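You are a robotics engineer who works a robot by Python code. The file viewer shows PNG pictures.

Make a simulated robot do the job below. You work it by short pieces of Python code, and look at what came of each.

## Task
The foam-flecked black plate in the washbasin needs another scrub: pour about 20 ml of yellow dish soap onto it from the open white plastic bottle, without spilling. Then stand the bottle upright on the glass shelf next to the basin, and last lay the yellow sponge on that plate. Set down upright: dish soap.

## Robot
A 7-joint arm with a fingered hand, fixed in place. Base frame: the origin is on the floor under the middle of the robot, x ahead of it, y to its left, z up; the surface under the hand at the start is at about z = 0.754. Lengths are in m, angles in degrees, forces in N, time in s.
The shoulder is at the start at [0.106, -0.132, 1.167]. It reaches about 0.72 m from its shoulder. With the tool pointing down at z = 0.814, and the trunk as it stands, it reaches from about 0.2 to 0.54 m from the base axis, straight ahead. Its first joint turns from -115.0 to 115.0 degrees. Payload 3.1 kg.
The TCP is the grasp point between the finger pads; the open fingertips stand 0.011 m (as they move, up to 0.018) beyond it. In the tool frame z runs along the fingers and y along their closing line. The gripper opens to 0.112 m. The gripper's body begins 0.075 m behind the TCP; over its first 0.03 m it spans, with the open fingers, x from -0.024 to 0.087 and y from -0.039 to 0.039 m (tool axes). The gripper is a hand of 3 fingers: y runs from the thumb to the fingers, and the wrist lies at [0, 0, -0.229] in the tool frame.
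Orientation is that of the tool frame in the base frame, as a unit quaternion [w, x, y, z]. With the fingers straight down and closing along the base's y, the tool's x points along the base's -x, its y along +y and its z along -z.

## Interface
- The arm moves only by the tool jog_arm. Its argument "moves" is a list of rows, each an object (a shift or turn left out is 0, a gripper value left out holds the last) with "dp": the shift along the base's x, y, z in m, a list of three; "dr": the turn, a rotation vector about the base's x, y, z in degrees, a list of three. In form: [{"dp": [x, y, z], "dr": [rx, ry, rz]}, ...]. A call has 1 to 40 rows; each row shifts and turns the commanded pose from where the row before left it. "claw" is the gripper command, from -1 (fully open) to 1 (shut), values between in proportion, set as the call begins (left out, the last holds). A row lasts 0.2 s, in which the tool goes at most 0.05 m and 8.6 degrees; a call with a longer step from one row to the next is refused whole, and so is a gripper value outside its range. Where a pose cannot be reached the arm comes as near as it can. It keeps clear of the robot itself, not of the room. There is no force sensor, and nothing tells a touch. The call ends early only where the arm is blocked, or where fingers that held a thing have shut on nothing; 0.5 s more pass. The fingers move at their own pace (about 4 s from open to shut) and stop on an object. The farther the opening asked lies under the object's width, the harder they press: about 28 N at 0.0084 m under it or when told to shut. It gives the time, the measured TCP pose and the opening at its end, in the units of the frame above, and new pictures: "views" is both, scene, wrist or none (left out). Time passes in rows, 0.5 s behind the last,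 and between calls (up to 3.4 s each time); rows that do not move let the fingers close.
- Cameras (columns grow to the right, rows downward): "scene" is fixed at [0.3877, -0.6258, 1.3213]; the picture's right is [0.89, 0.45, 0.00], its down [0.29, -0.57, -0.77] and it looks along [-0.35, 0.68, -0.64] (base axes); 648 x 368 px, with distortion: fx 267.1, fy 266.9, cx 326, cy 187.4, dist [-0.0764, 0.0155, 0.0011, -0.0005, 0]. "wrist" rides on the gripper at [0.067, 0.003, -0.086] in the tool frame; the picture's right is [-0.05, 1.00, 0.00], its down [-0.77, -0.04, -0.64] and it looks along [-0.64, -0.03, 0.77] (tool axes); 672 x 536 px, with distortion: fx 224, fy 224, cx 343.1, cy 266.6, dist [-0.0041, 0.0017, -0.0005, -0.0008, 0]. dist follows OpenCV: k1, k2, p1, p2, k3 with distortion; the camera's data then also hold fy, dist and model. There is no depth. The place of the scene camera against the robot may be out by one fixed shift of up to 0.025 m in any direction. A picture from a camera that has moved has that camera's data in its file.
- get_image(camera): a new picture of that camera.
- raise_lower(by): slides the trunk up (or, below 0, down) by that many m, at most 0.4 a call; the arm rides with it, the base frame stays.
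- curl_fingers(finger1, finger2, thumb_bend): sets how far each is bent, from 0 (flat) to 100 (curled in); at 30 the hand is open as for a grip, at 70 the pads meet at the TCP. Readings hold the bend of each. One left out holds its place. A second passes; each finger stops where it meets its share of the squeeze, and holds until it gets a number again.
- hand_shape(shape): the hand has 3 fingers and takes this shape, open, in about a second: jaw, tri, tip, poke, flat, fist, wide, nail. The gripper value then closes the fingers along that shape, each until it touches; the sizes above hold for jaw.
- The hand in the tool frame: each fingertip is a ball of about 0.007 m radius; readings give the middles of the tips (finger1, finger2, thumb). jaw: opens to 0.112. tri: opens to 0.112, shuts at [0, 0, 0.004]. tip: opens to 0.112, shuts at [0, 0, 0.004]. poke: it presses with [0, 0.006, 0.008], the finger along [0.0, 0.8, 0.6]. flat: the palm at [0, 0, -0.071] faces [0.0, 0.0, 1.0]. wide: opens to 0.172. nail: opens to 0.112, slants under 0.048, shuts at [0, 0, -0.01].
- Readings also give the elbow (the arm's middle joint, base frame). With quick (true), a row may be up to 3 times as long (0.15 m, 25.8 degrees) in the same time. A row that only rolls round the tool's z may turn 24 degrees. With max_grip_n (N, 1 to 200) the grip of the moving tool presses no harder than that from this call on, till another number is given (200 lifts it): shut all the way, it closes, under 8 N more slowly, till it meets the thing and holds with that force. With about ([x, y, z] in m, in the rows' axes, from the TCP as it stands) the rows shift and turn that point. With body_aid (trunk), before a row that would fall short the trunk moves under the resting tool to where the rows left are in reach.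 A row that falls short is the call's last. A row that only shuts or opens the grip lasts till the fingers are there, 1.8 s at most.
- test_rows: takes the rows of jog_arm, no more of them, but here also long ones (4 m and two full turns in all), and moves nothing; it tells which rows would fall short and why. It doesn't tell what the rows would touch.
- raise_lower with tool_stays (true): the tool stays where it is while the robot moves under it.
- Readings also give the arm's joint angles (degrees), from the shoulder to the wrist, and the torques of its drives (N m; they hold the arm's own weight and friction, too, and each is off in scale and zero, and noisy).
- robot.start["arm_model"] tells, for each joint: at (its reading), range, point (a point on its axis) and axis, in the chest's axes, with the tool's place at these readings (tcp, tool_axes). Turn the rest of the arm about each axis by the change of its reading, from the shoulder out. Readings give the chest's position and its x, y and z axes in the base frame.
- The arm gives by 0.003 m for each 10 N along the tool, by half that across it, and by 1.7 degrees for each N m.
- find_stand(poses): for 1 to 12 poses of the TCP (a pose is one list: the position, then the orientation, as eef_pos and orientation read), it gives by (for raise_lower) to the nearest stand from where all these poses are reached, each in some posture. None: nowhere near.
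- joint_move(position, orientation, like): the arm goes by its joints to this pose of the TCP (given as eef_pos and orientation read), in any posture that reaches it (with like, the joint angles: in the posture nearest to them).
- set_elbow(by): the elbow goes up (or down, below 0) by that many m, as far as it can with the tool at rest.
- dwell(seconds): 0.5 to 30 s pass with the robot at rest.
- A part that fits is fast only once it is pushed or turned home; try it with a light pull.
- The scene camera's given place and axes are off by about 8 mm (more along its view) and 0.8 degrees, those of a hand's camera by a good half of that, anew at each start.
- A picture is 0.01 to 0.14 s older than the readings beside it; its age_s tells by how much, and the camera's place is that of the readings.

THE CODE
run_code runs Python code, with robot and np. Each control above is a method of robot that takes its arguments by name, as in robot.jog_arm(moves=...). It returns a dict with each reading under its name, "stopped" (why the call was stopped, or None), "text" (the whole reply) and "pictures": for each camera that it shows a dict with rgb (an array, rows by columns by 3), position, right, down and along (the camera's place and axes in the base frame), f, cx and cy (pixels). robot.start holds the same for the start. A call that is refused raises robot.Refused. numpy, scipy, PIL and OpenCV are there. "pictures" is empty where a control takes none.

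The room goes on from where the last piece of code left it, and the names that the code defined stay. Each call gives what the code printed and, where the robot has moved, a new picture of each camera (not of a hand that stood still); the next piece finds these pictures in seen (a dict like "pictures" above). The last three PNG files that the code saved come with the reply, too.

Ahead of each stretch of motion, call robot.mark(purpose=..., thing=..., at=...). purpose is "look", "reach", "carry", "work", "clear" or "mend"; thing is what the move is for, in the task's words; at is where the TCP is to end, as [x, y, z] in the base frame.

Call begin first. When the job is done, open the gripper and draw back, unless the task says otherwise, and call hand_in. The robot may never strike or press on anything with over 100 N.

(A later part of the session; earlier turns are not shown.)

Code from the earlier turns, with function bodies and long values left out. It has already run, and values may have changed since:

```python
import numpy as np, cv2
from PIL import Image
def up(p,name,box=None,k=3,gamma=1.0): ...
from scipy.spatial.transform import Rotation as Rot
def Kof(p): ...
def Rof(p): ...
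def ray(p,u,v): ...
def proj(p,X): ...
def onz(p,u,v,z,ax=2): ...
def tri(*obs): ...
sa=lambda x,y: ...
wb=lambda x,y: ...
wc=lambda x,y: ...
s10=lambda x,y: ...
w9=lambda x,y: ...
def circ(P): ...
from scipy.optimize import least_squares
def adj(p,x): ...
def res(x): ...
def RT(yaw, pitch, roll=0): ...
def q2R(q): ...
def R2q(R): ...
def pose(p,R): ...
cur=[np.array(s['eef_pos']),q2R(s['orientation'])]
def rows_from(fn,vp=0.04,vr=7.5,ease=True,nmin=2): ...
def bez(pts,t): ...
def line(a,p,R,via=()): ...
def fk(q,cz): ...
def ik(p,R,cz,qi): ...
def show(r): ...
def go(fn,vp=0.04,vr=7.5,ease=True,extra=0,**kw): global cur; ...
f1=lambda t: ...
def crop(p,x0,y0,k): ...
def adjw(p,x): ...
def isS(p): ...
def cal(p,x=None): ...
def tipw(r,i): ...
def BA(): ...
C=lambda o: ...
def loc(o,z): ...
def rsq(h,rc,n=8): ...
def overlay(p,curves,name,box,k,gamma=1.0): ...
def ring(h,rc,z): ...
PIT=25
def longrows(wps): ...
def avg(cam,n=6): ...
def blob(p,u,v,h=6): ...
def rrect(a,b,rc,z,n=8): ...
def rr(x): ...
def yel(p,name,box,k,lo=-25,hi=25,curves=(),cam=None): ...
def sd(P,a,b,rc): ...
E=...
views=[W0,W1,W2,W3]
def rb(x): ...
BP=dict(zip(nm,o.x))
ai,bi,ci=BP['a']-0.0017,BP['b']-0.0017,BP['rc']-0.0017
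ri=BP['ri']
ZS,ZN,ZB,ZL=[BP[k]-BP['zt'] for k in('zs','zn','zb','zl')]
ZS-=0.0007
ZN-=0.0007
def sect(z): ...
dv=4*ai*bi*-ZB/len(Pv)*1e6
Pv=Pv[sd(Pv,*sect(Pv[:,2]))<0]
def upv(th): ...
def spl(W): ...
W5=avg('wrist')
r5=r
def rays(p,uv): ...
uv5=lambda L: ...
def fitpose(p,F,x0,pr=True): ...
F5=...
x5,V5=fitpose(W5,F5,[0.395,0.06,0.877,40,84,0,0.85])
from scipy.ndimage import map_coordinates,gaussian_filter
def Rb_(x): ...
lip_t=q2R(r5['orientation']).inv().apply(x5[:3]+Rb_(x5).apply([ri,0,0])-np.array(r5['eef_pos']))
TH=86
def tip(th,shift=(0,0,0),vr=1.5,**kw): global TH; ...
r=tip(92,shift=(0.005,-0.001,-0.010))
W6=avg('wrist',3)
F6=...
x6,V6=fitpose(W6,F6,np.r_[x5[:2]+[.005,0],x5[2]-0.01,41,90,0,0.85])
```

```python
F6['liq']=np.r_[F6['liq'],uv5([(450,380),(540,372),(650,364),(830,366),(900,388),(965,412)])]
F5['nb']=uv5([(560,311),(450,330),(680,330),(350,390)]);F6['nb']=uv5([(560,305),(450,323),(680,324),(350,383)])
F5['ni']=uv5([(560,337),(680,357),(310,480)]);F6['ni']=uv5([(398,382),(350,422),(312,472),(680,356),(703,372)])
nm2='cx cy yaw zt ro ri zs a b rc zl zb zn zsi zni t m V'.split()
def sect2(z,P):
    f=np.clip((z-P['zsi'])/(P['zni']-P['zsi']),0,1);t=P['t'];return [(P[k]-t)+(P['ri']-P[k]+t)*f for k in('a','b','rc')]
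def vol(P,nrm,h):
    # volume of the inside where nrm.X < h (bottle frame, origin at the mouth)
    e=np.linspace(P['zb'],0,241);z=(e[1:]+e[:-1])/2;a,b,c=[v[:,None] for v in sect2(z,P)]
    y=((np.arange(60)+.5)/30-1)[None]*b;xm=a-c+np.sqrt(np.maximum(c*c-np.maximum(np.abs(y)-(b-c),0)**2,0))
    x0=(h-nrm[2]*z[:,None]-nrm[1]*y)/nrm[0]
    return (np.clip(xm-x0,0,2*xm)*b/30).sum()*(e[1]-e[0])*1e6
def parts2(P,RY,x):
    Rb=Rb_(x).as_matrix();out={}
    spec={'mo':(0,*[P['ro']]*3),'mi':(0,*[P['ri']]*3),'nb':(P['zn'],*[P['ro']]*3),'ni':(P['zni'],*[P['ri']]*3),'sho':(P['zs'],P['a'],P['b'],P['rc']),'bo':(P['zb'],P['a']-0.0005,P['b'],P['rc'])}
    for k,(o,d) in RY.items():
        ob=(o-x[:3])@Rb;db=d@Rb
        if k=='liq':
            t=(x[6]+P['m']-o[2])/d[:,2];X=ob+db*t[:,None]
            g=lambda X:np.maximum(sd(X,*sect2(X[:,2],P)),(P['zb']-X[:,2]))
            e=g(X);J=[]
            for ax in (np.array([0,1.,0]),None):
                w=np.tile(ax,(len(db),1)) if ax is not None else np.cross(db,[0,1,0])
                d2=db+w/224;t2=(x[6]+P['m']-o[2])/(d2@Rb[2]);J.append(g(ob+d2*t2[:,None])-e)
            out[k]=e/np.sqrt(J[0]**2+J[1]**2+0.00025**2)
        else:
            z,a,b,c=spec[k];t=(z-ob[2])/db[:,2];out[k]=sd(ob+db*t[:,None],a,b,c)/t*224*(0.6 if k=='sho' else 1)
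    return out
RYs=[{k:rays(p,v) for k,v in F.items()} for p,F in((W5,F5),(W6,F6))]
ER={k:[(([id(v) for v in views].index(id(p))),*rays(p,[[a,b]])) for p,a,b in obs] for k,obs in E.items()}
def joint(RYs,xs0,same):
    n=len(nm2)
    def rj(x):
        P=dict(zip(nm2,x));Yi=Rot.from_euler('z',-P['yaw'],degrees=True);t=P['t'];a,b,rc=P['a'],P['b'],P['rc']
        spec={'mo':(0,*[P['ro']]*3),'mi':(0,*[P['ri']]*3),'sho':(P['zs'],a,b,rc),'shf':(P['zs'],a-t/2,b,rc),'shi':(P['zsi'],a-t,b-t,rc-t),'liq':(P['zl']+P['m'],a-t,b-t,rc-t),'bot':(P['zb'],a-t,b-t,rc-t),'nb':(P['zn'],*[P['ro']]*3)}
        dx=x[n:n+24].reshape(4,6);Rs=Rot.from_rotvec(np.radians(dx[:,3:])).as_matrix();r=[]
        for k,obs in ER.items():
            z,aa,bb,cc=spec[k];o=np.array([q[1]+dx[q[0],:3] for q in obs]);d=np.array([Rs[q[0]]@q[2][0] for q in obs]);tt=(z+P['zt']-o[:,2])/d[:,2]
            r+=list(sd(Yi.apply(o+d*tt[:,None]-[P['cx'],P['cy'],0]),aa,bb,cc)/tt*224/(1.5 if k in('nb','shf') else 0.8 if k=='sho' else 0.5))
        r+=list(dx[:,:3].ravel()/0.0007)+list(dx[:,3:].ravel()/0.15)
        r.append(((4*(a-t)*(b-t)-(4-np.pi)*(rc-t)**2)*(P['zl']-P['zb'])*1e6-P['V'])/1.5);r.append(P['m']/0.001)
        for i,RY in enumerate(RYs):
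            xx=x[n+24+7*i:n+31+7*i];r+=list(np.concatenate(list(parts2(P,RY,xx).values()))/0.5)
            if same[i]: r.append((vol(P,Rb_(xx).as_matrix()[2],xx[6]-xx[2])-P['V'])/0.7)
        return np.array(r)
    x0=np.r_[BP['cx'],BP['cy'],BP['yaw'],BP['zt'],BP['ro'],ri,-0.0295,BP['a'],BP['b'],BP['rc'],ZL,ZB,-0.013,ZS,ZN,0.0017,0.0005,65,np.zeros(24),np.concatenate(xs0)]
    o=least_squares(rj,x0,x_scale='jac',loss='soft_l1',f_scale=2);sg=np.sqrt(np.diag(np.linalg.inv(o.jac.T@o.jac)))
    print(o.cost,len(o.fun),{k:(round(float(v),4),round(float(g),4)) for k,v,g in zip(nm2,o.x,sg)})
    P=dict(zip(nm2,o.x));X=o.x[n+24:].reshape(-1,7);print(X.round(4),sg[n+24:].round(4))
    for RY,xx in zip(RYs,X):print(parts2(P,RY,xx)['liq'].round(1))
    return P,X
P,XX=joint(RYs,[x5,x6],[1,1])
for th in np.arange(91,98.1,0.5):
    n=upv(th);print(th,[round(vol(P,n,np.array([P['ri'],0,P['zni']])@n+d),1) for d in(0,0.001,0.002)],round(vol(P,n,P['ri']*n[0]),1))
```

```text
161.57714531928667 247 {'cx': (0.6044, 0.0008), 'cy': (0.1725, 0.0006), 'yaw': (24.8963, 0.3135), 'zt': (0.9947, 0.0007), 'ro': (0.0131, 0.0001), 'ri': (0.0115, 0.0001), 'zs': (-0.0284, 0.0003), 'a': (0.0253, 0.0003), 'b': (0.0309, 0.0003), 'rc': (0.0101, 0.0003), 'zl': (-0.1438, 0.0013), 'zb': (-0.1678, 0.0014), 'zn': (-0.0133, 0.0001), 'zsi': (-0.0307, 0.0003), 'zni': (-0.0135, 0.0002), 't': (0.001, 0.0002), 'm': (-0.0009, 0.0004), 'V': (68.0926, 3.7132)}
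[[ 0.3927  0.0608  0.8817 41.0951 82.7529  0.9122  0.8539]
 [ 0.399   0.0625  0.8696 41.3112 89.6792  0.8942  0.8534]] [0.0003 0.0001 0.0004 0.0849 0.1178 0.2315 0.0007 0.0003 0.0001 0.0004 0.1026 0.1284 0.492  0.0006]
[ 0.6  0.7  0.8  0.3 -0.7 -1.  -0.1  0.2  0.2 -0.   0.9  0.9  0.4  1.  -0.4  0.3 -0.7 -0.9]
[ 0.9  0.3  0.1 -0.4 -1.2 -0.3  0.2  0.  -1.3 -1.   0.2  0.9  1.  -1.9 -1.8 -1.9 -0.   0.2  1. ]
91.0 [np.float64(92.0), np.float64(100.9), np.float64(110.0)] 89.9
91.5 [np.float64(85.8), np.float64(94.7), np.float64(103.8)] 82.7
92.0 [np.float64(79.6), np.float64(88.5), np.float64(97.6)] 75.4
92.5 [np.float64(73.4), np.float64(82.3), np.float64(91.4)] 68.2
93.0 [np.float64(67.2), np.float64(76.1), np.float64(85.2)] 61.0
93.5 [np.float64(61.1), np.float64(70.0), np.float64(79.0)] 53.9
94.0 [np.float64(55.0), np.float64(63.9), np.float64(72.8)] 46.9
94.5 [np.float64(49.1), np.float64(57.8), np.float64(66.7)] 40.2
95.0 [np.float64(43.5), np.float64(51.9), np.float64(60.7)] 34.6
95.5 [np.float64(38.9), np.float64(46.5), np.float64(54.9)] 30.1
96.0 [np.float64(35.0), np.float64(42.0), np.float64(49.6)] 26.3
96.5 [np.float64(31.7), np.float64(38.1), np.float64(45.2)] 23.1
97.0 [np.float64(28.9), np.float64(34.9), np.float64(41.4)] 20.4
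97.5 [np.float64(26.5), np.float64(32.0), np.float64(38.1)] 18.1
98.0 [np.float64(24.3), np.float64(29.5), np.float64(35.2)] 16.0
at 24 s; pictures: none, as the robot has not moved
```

```python
seq=[]
def snap(r):
    seq.append((r['clock'],TH,robot.get_image(camera='wrist')['pictures']['wrist'],robot.get_image(camera='scene')['pictures']['scene'],r))
def sheet(items,name='c.png'):
    a=[np.vstack([cv2.resize(w['rgb'][20:350,210:440],(345,495),interpolation=cv2.INTER_CUBIC),cv2.resize(sc['rgb'][165:250,380:475],(345,309),interpolation=cv2.INTER_CUBIC)]) for _,_,w,sc,_ in items]
    Image.fromarray((255*(np.hstack(a)/255.)**0.75).astype(np.uint8)).save(name);print([(i[0],i[1]) for i in items])
r=tip(95);snap(r)
for i in range(2): r=robot.dwell(seconds=1.0);snap(r)
sheet(seq)
up(seq[-1][2],'a.png',(205,100,445,350),5,0.9)
```

```text
{'stopped': None, 'clock': 25.0, 'eef_pos': [0.3515, 0.0188, 0.8714], 'gripper_width': 0.0574, 'joint angles': [-60.5, 66.6, 35.6, 113.5, -25.7, 55.4, 63.0], 'joint torques': [-0.72, 0.31, -7.93, -1.96, -0.21, 0.44, 0.01], 'chest position': [0.0016, 0.0024, 1.0763]}
err [0.0004 0.0029 0.0012] [ 0.27 -0.02  0.27]
[(25.0, 95), (26.1, 95), (27.1, 95)]
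at 27 s; pictures: scene, wrist, c.png, a.png
```

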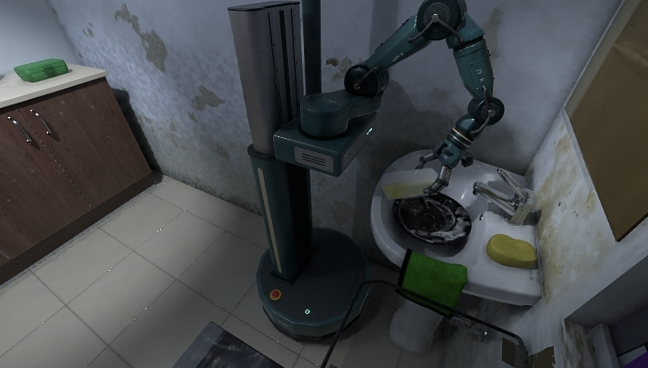

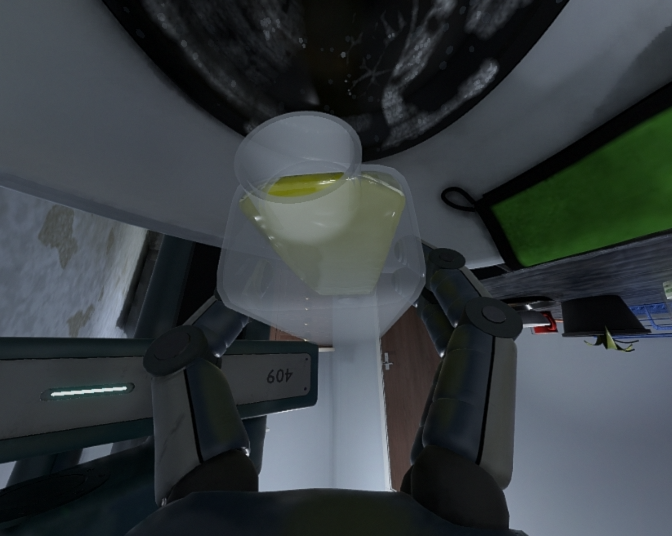

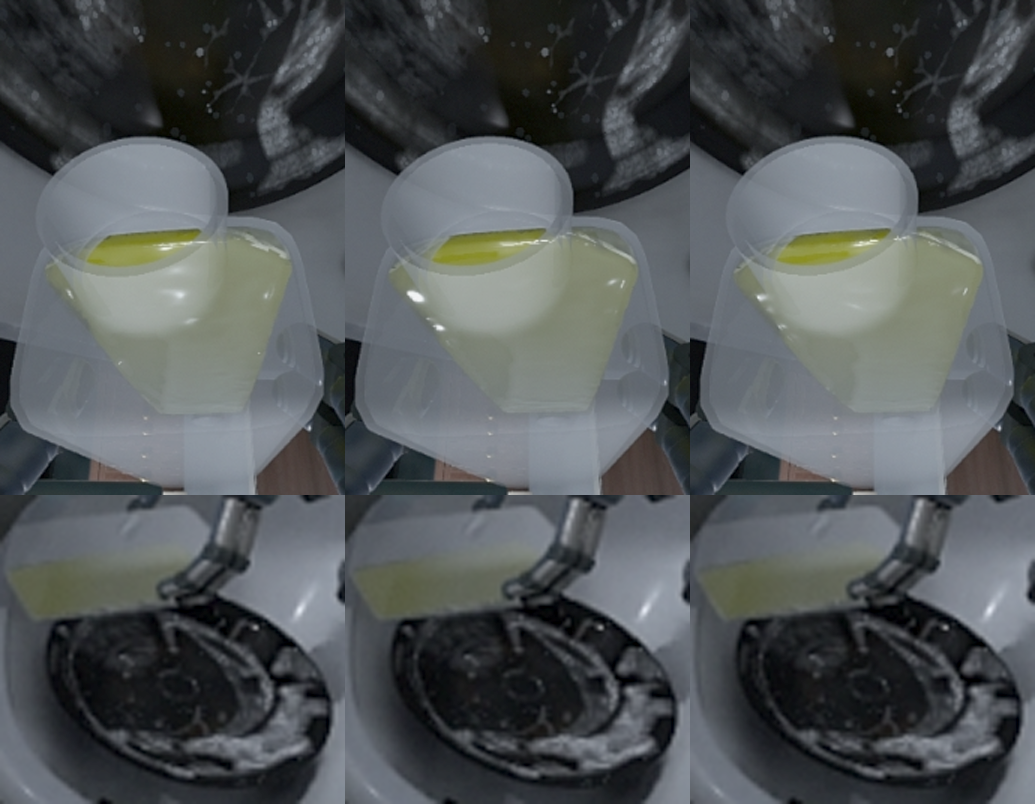

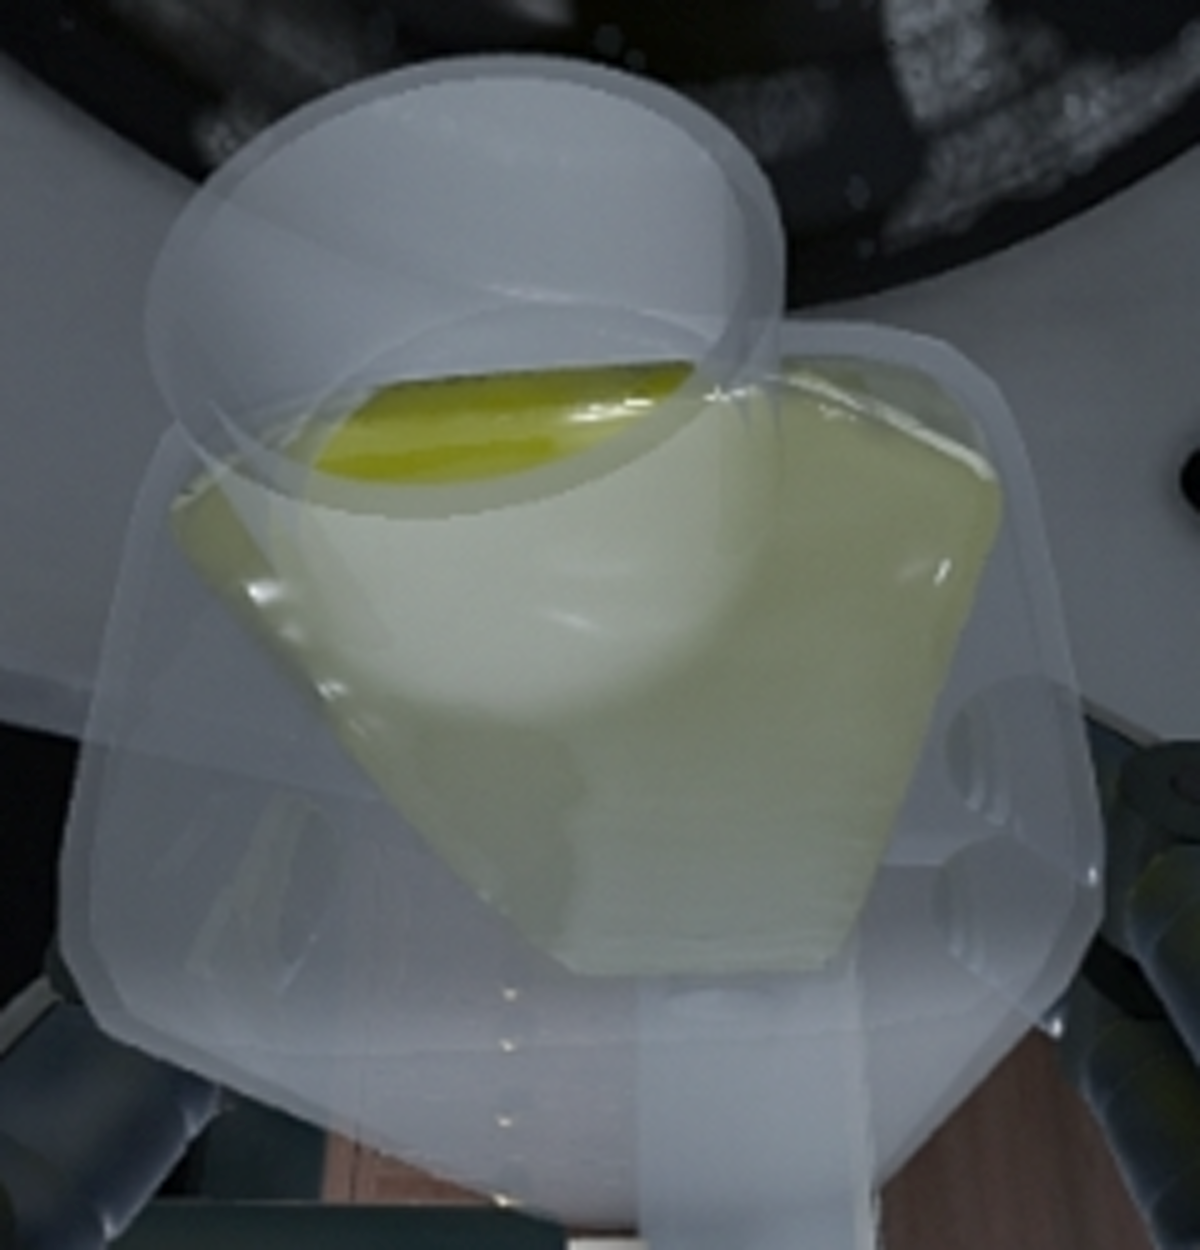

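```python
W7=avg('wrist',4);S7=avg('scene',6);r7=r
up(W7,'a.png',(205,100,445,350),5,0.9)
yel(W7,'b.png',(205,100,445,350),5,-20,30)
up(S7,'c.png',(360,110,530,260),7,0.7)
```

```text
at 27 s; pictures: a.png, b.png, c.png
```

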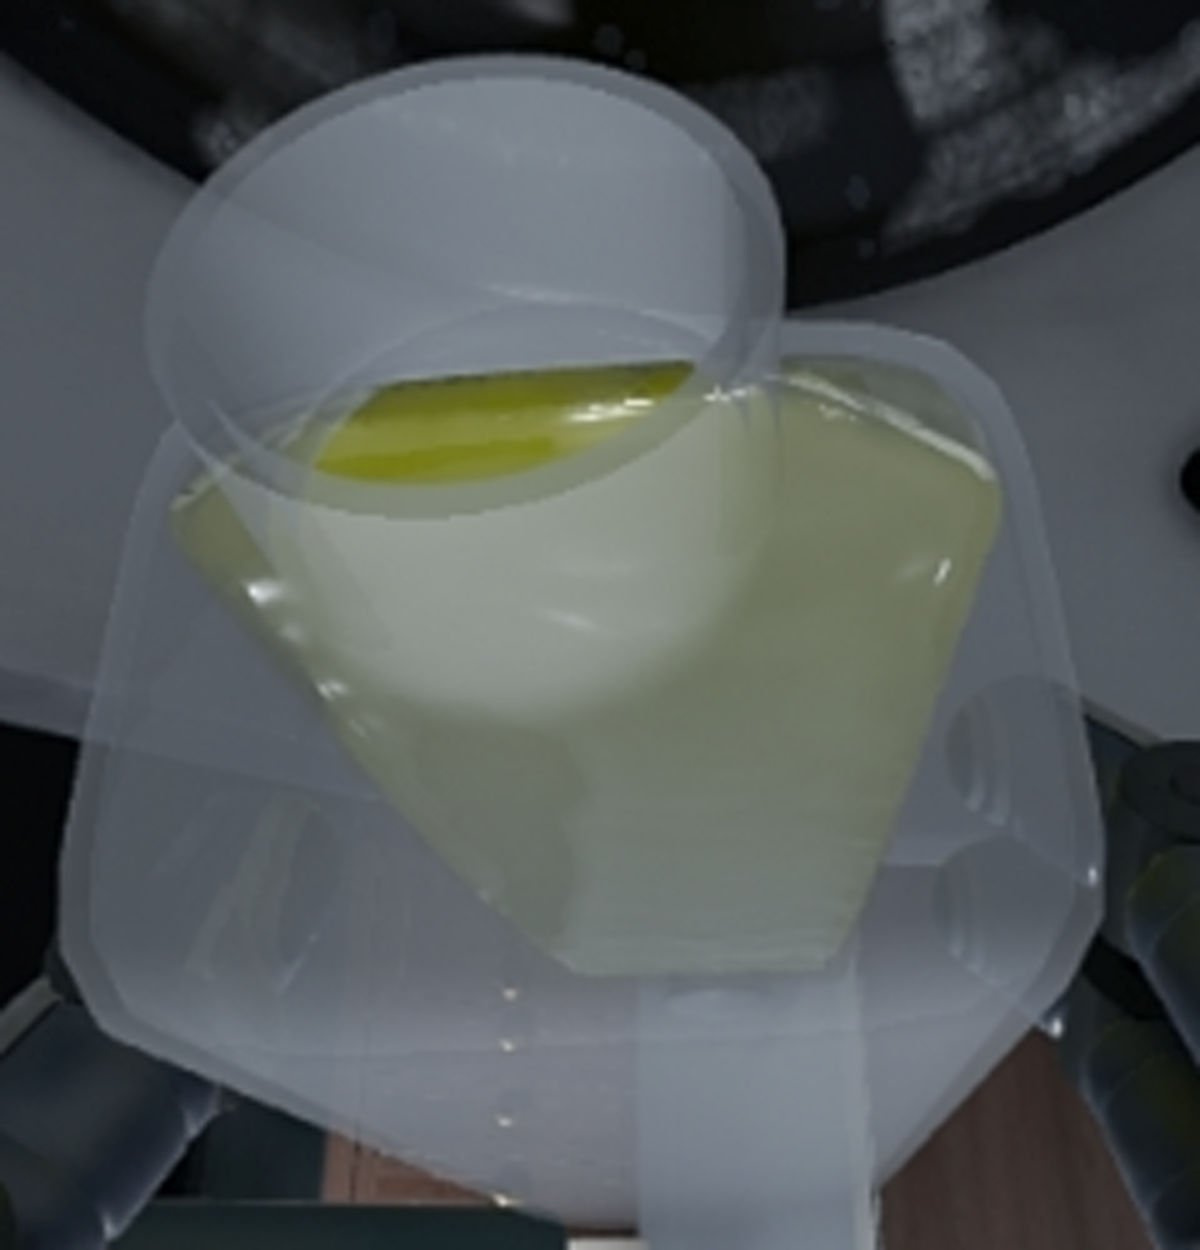

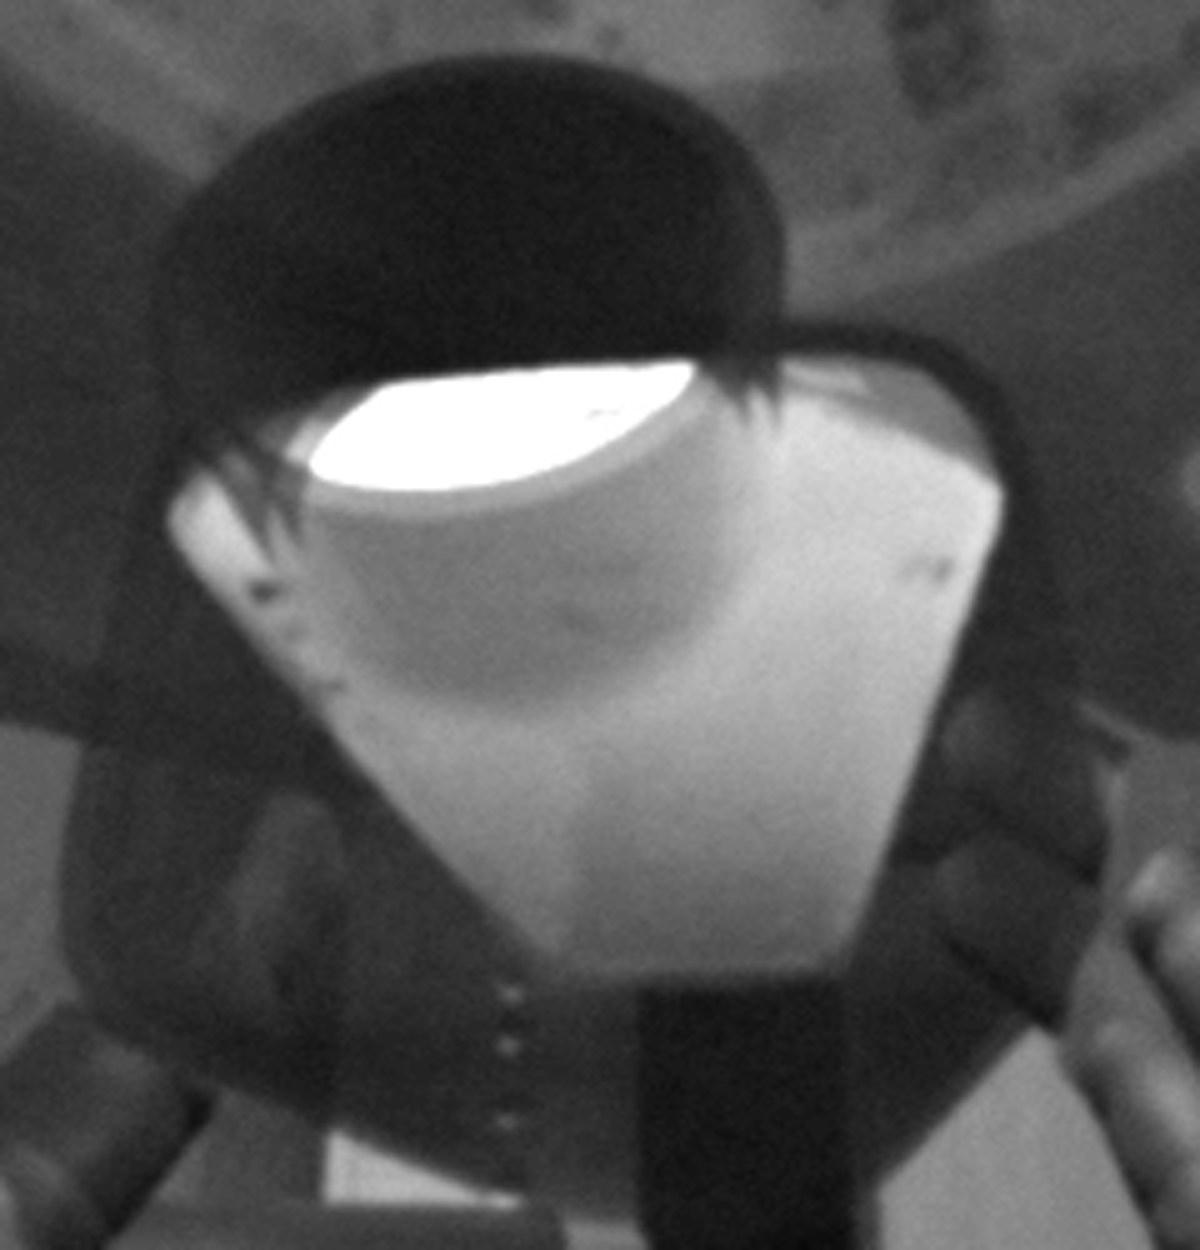

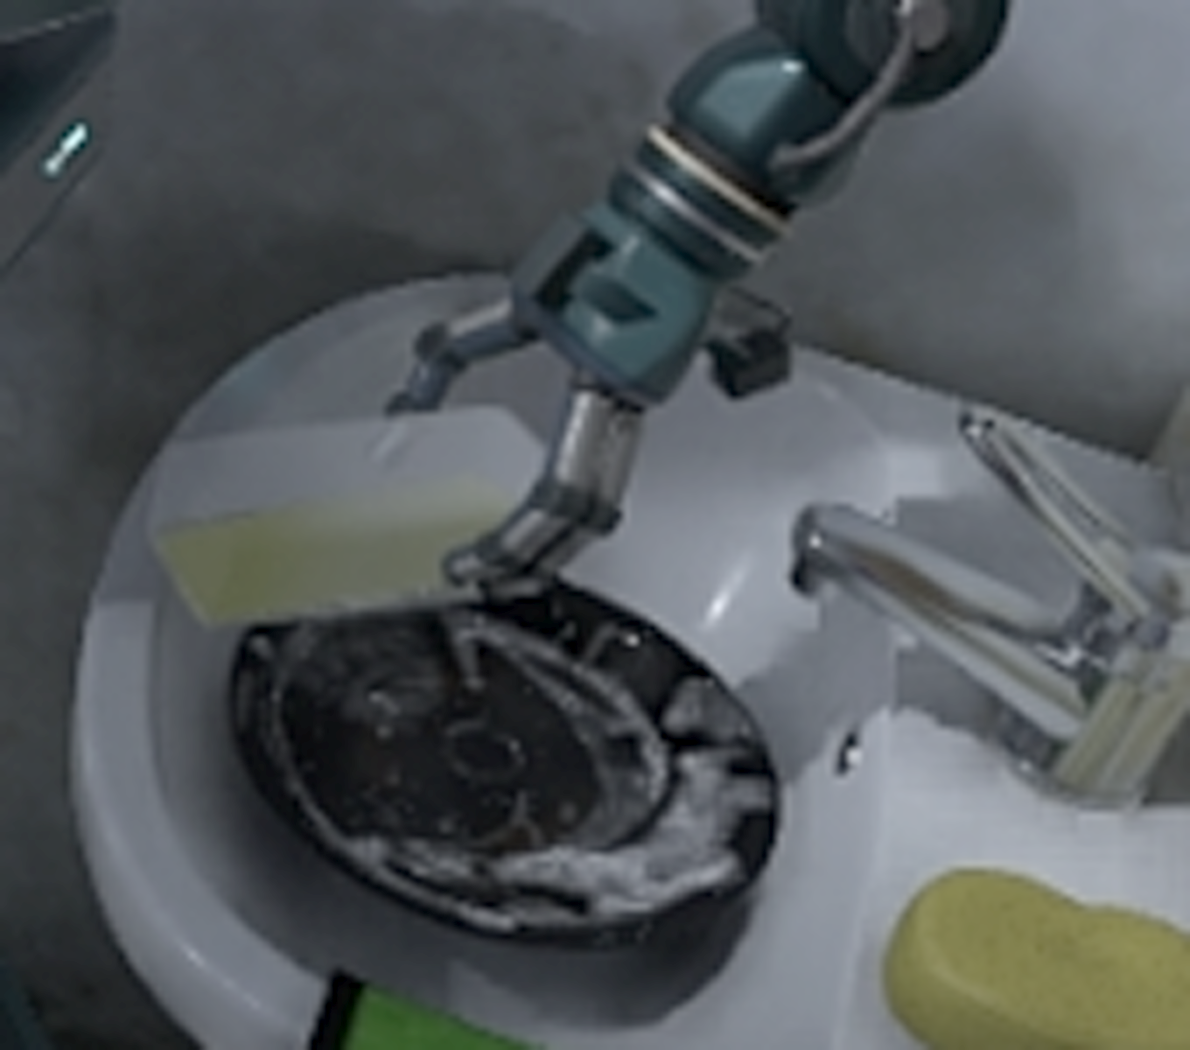

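```python
F7={'mo':uv5([(520,53),(380,75),(250,147),(167,240),(143,325),(165,410),(280,498),(430,520),(600,485),(730,397),(786,270),(760,172),(660,83)]),
'mi':uv5([(520,79),(370,104),(420,490),(560,465),(690,384),(700,147)]),
'sho':uv5([(865,321),(945,342),(1000,387),(1030,460),(1070,660),(1103,850),(1104,921),(135,487),(105,650),(61,870),(62,947),(100,1031),(1062,1001)]),
'bo':uv5([(610,1225)]),'nb':uv5([(560,302),(450,320),(680,321),(350,380)]),'ni':uv5([(390,384),(345,424),(312,468)]),
'liq':uv5([(1002,510),(970,610),(930,740),(890,860),(850,940),(800,970),(700,974),(600,976),(510,925),(430,838),(340,735),(250,630),(175,535),(450,384),(540,375),(650,367),(830,390),(900,422),(970,460)])}
RYs.append({k:rays(W7,v) for k,v in F7.items()})
P,XX=joint(RYs,[XX[0],XX[1],XX[1]+[0,0,0,0,3.3,0,0.004]],[1,1,1])
def ych(p): im=p['rgb'].astype(float);return (im[...,0]+im[...,1])/2-im[...,2]
def edge(prof,sign):
    g=sign*np.gradient(gaussian_filter(prof,0.9));i=int(np.argmax(g[1:-1]))+1
    return i+0.5*(g[i-1]-g[i+1])/(g[i-1]-2*g[i]+g[i+1])
def mouthrow(p):
    g=p['rgb'].astype(float).mean(2)
    return np.mean([100+edge(g[100:135,c],1) for c in list(range(268,282))+list(range(334,346))])
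def backrow(p): return 235+edge(ych(p)[235:315,336:356].mean(1),-1)
for p in (W5,W6,W7):print(mouthrow(p),backrow(p))
def incam(p,x): c=cal(p);Rc=Rot.from_matrix(Rof(c).T);return Rc.inv().apply(x[:3]-c['position']),Rc.inv()*Rb_(x)
A5,A7=incam(W5,XX[0]),incam(W7,XX[2]);m5,m7=mouthrow(W5),mouthrow(W7)
print(np.degrees((A7[1]*A5[1].inv()).as_rotvec()))
def bpose(p,k=None):
    if k is None:k=np.clip((mouthrow(p)-m7)/(m7-m5),-1.2,1)
    c=cal(p);Rc=Rot.from_matrix(Rof(c).T);rv=(A7[1]*A5[1].inv()).as_rotvec()*[1,0,0]
    return c['position']+Rc.apply(A7[0]+k*(A7[0]-A5[0])),Rc*Rot.from_rotvec(k*rv)*A7[1]
def gauge(p):
    o_,Rb=bpose(p);M=Rb.as_matrix();v=backrow(p);o,d=rays(p,[[345.5,v]]);ob=(o-o_)@M;db=d[0]@M
    X=ob+db*(P['a']-P['t']-ob[0])/db[0];h=M[2]@X-P['m']
    return dict(V=round(float(vol(P,M[2],h)),1),tilt=round(float(np.degrees(np.arccos(M[2,2]))),2),row=round(float(v),1),zback=round(float(X[2]),4),head=round(float(h-M[2]@[P['ri'],0,0])*1000,1))
print(gauge(W7))
```

```text
255.48296993753544 307 {'cx': (0.604, 0.0008), 'cy': (0.1723, 0.0006), 'yaw': (24.9477, 0.3259), 'zt': (0.9949, 0.0007), 'ro': (0.013, 0.0001), 'ri': (0.0114, 0.0001), 'zs': (-0.0282, 0.0003), 'a': (0.0251, 0.0003), 'b': (0.0307, 0.0003), 'rc': (0.0101, 0.0003), 'zl': (-0.1433, 0.0013), 'zb': (-0.1675, 0.0014), 'zn': (-0.0132, 0.0001), 'zsi': (-0.0311, 0.0003), 'zni': (-0.0136, 0.0001), 't': (0.0008, 0.0002), 'm': (-0.0011, 0.0004), 'V': (68.4566, 3.7069)}
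[[ 0.3929  0.0608  0.882  41.0722 82.7472  0.919   0.8543]
 [ 0.3992  0.0626  0.8699 41.3075 89.6106  0.9741  0.8537]
 [ 0.3992  0.0626  0.8714 41.1511 92.6782  1.0312  0.8603]] [0.0003 0.0001 0.0004 0.084  0.1122 0.2277 0.0007 0.0003 0.0001 0.0004 0.1012 0.1199 0.4863 0.0006 0.0003 0.0001 0.0004 0.1049 0.1232 0.415  0.0006]
[ 0.6  0.8  0.8  0.4 -0.7 -0.9 -0.   0.2  0.1 -0.   0.8  0.8  0.3  0.9 -0.4  0.4 -0.6 -0.9]
[ 0.9  0.3  0.2 -0.4 -1.2 -0.3  0.2  0.1 -1.3 -0.9  0.4  1.1  1.2 -1.3 -1.2 -1.4  0.4  0.6  1.4]
[ 0.1  0.1  0.3  0.1 -1.9  0.4  0.5  0.2 -1.9 -1.1 -0.4  0.2 -0.1 -4.8 -4.8 -4.5 -0.4 -0.7 -0.6]
120.1769326317148 305.3749124143029
118.02573083572938 297.5059937251161
117.21586430279093 294.39992348306123
[-1.10186467  0.14408372  0.14718581]
{'V': 38.4, 'tilt': 92.68, 'row': 294.4, 'zback': -0.1835, 'head': -3.2}
at 27 s; pictures: none, as the robot has not moved
```

```python
seq=[]
r=tip(97.2);snap(r)
for i in range(2): r=robot.dwell(seconds=0.5);snap(r)
for i in seq:print(i[0],gauge(i[2]))
sheet(seq)
up(seq[-1][2],'a.png',(205,100,445,350),5,0.9)
```

```text
{'stopped': None, 'clock': 28.3, 'eef_pos': [0.3511, 0.0179, 0.8724], 'gripper_width': 0.0574, 'joint angles': [-59.9, 64.9, 37.2, 111.6, -26.2, 58.2, 64.1], 'joint torques': [-0.14, -0.28, -7.9, -2.34, -0.23, 0.57, 0.07], 'chest position': [0.0017, 0.0023, 1.0763]}
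err [-0.0004  0.0016 -0.0003] [0.06 0.33 0.23]
28.3 {'V': 73.6, 'tilt': 95.18, 'row': 294.5, 'zback': -0.1839, 'head': 4.9}
28.8 {'V': 72.8, 'tilt': 95.14, 'row': 294.4, 'zback': -0.1838, 'head': 4.7}
29.3 {'V': 72.2, 'tilt': 95.13, 'row': 294.2, 'zback': -0.1832, 'head': 4.6}
[(28.3, 97.2), (28.8, 97.2), (29.3, 97.2)]
at 29 s; pictures: scene, wrist, c.png, a.png
```

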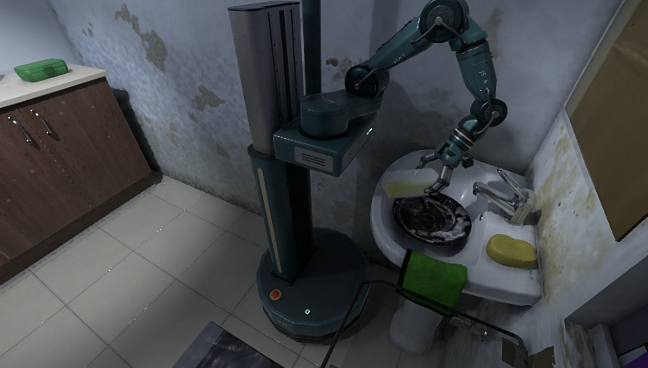

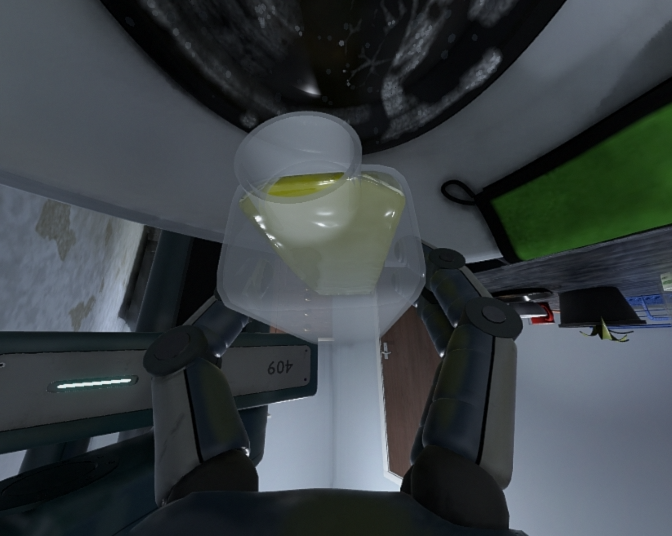

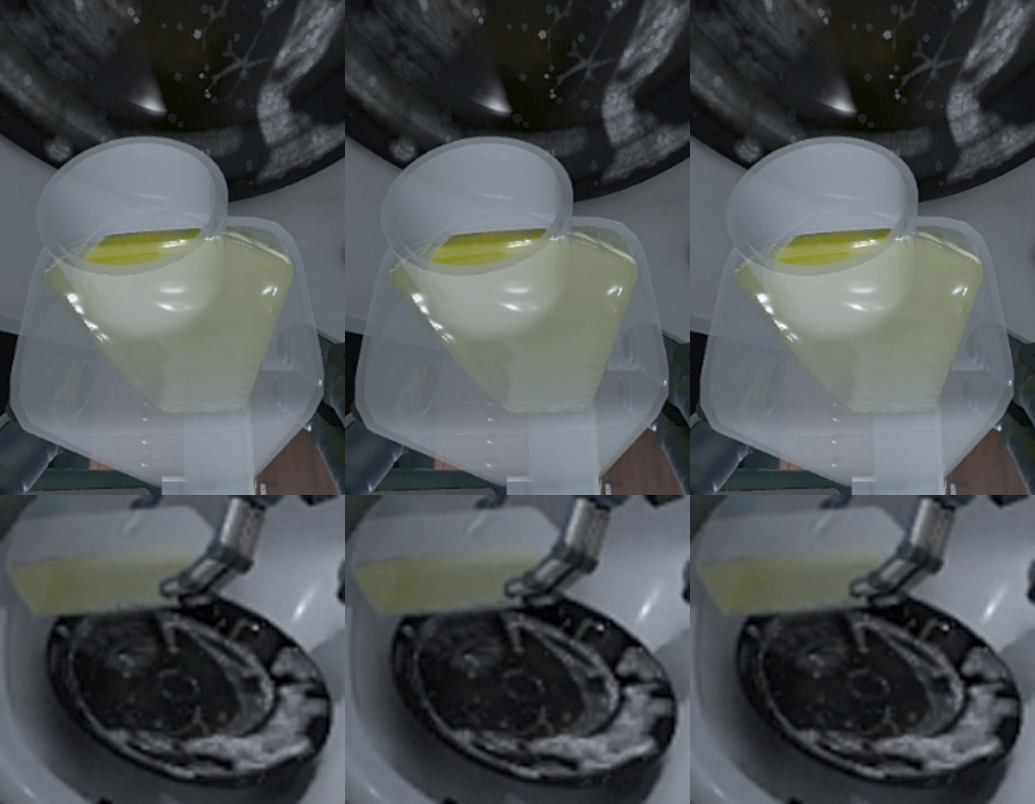

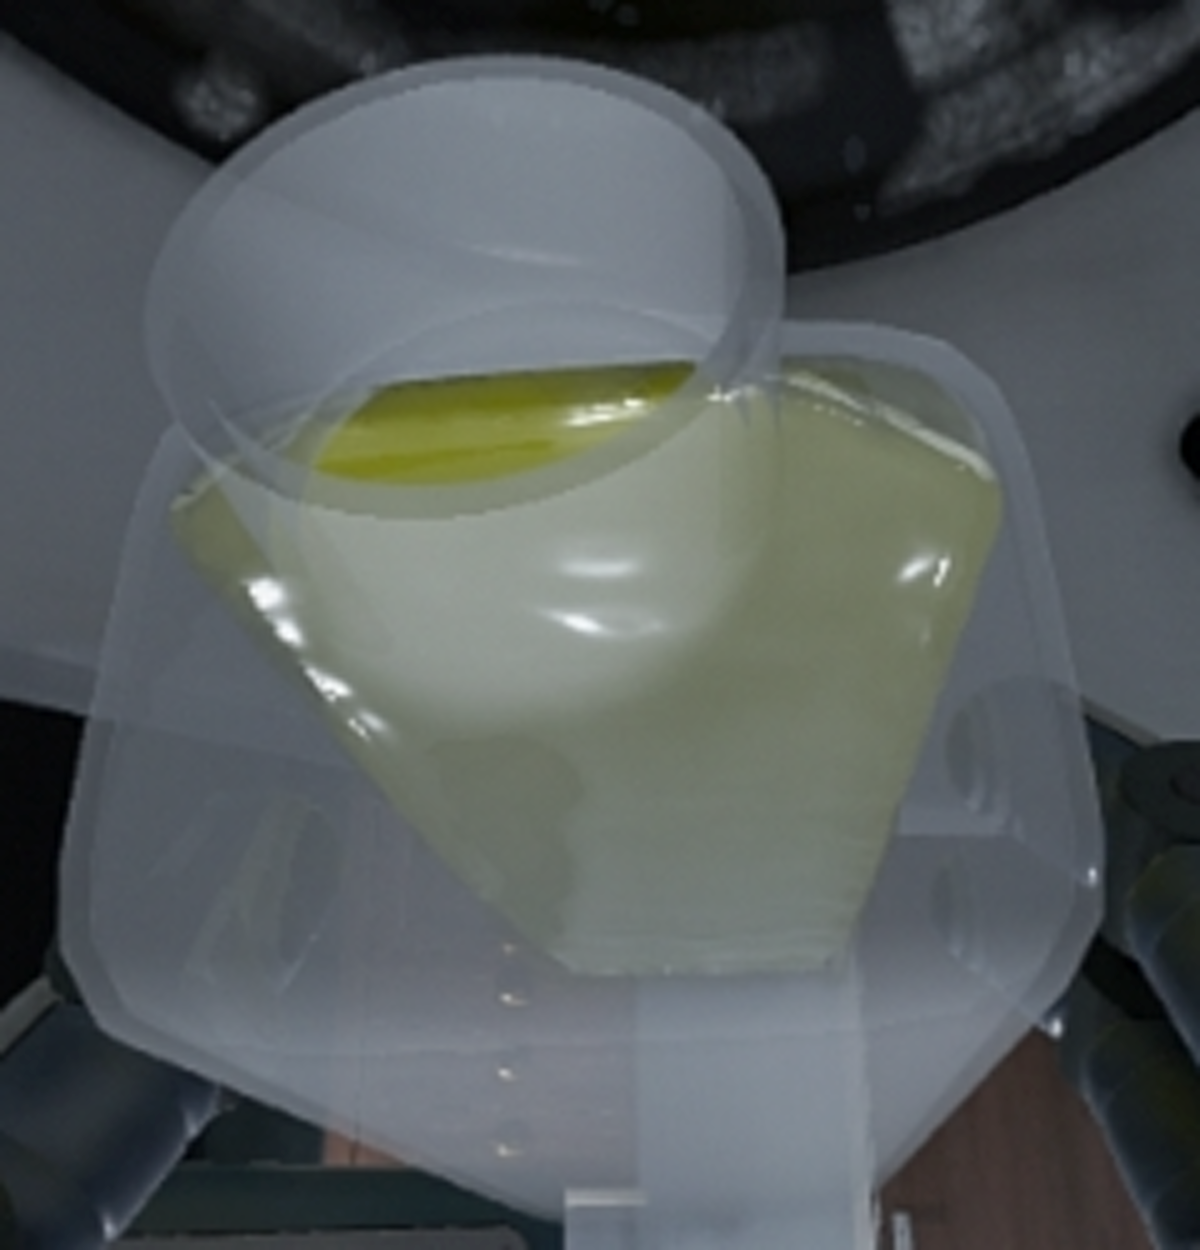

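```python
seq=[]
snap(r)
for i in range(2): r=robot.dwell(seconds=1.0);snap(r)
for i in seq:print(i[0],gauge(i[2]),mouthrow(i[2]))
sheet(seq)
S8=avg('scene',6)
d=S8['rgb'].astype(float)-S7['rgb']
Image.fromarray(cv2.resize(np.hstack([(255*(S8['rgb'][165:250,380:475]/255.)**0.6),np.clip(128+4*d[165:250,380:475],0,255)]).astype(np.uint8),None,fx=7,fy=7,interpolation=cv2.INTER_CUBIC)).save('a.png')
```

```text
29.3 {'V': 72.0, 'tilt': 95.13, 'row': 294.1, 'zback': -0.183, 'head': 4.6} 117.31443572098084
30.3 {'V': 72.6, 'tilt': 95.13, 'row': 294.4, 'zback': -0.1838, 'head': 4.7} 117.31757732006801
31.3 {'V': 72.5, 'tilt': 95.13, 'row': 294.3, 'zback': -0.1836, 'head': 4.7} 117.3105936918874
[(29.3, 97.2), (30.3, 97.2), (31.3, 97.2)]
at 31 s; pictures: scene, wrist, c.png, a.png
```

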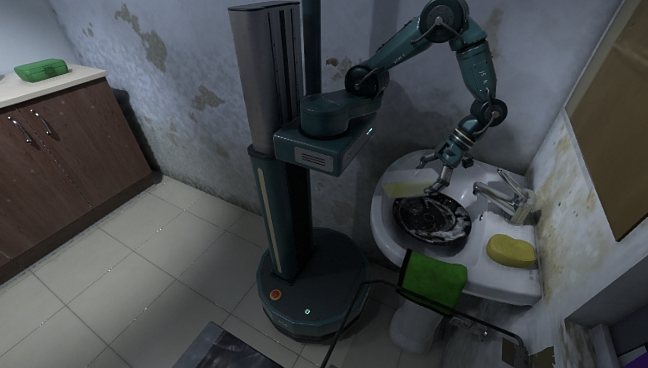

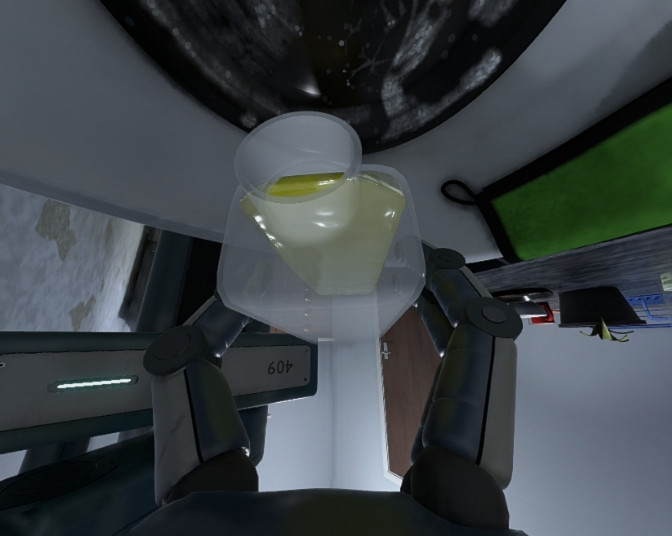

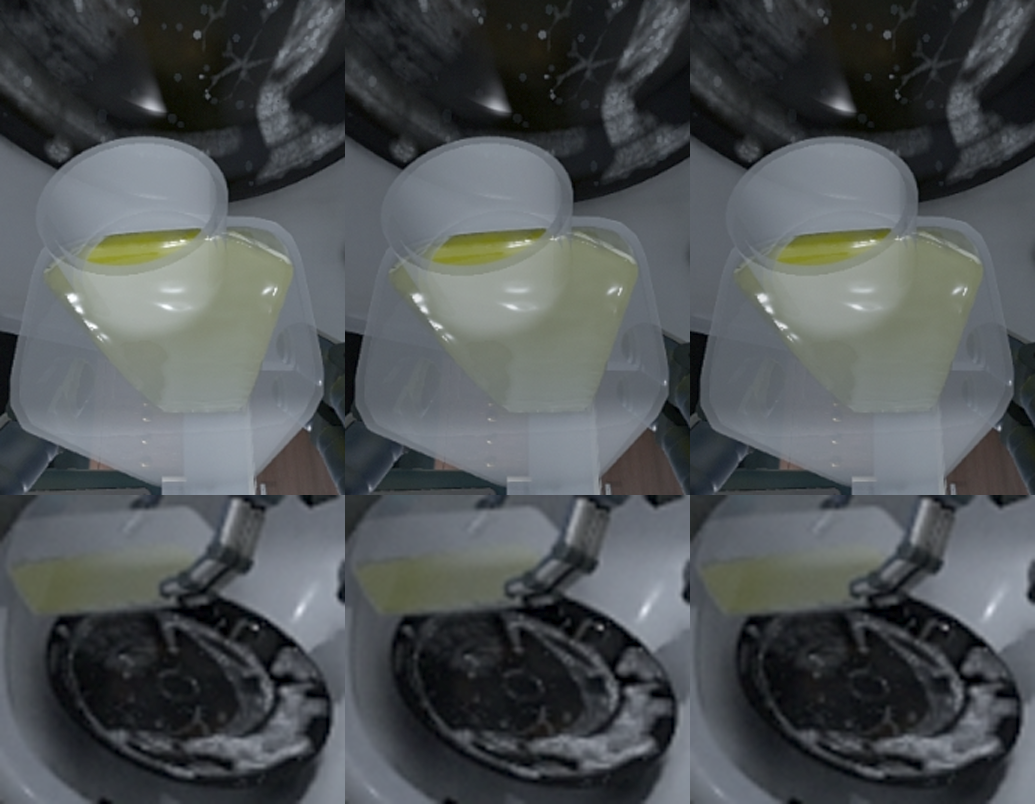

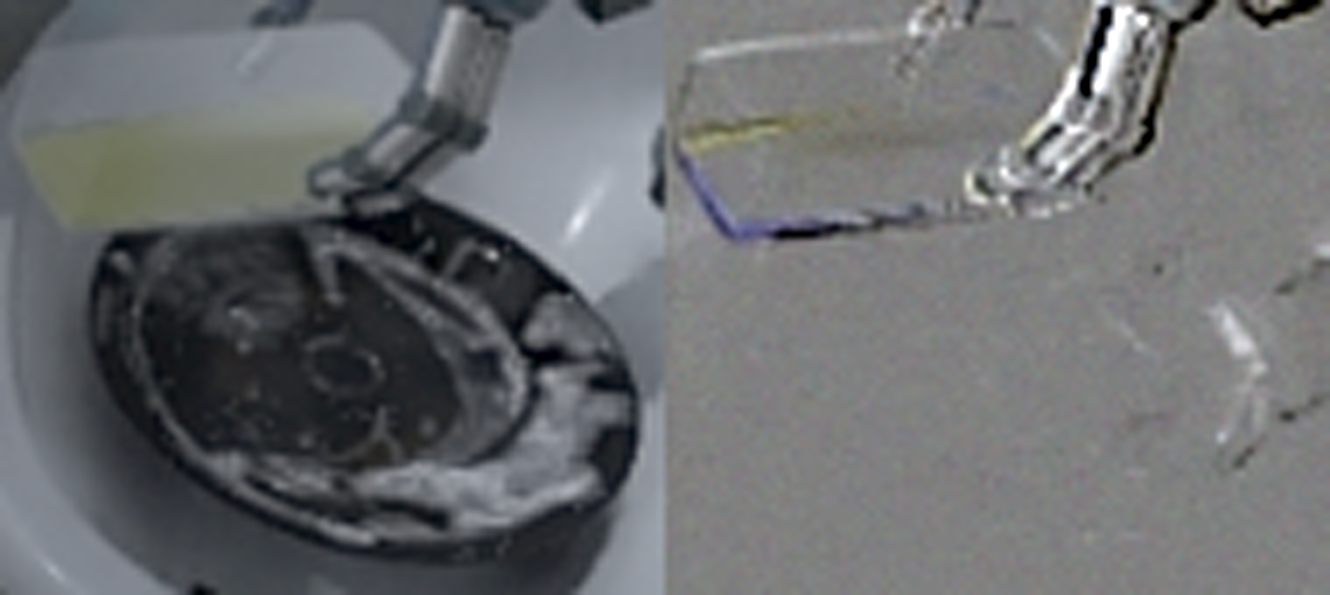

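```python
seq=[]
r=tip(98.8);snap(r)
for i in range(2): r=robot.dwell(seconds=0.5);snap(r)
for i in seq:print(i[0],gauge(i[2]),mouthrow(i[2]))
sheet(seq)
up(seq[-1][2],'a.png',(205,100,445,350),5,0.9)
if gauge(seq[-1][2])['V']<60: r=tip(92,vr=3)
```

```text
{'stopped': None, 'clock': 31.9, 'eef_pos': [0.3527, 0.0163, 0.874], 'gripper_width': 0.0574, 'joint angles': [-59.5, 63.9, 37.9, 110.7, -26.5, 59.8, 64.7], 'joint torques': [-0.17, 0.14, -7.84, -2.15, -0.16, 0.59, -0.02], 'chest position': [0.0018, 0.0024, 1.0763]}
err [ 0.0008 -0.0003 -0.0004] [0.21 0.06 0.14]
31.9 {'V': 93.5, 'tilt': 96.61, 'row': 294.1, 'zback': -0.1825, 'head': 9.3} 117.21037044825404
32.4 {'V': 102.5, 'tilt': 97.24, 'row': 295.5, 'zback': -0.1822, 'head': 11.2} 115.46311846201841
32.9 {'V': 104.0, 'tilt': 97.23, 'row': 295.9, 'zback': -0.1836, 'head': 11.4} 115.46018578681371
[(31.9, 98.8), (32.4, 98.8), (32.9, 98.8)]
at 33 s; pictures: scene, wrist, c.png, a.png
```

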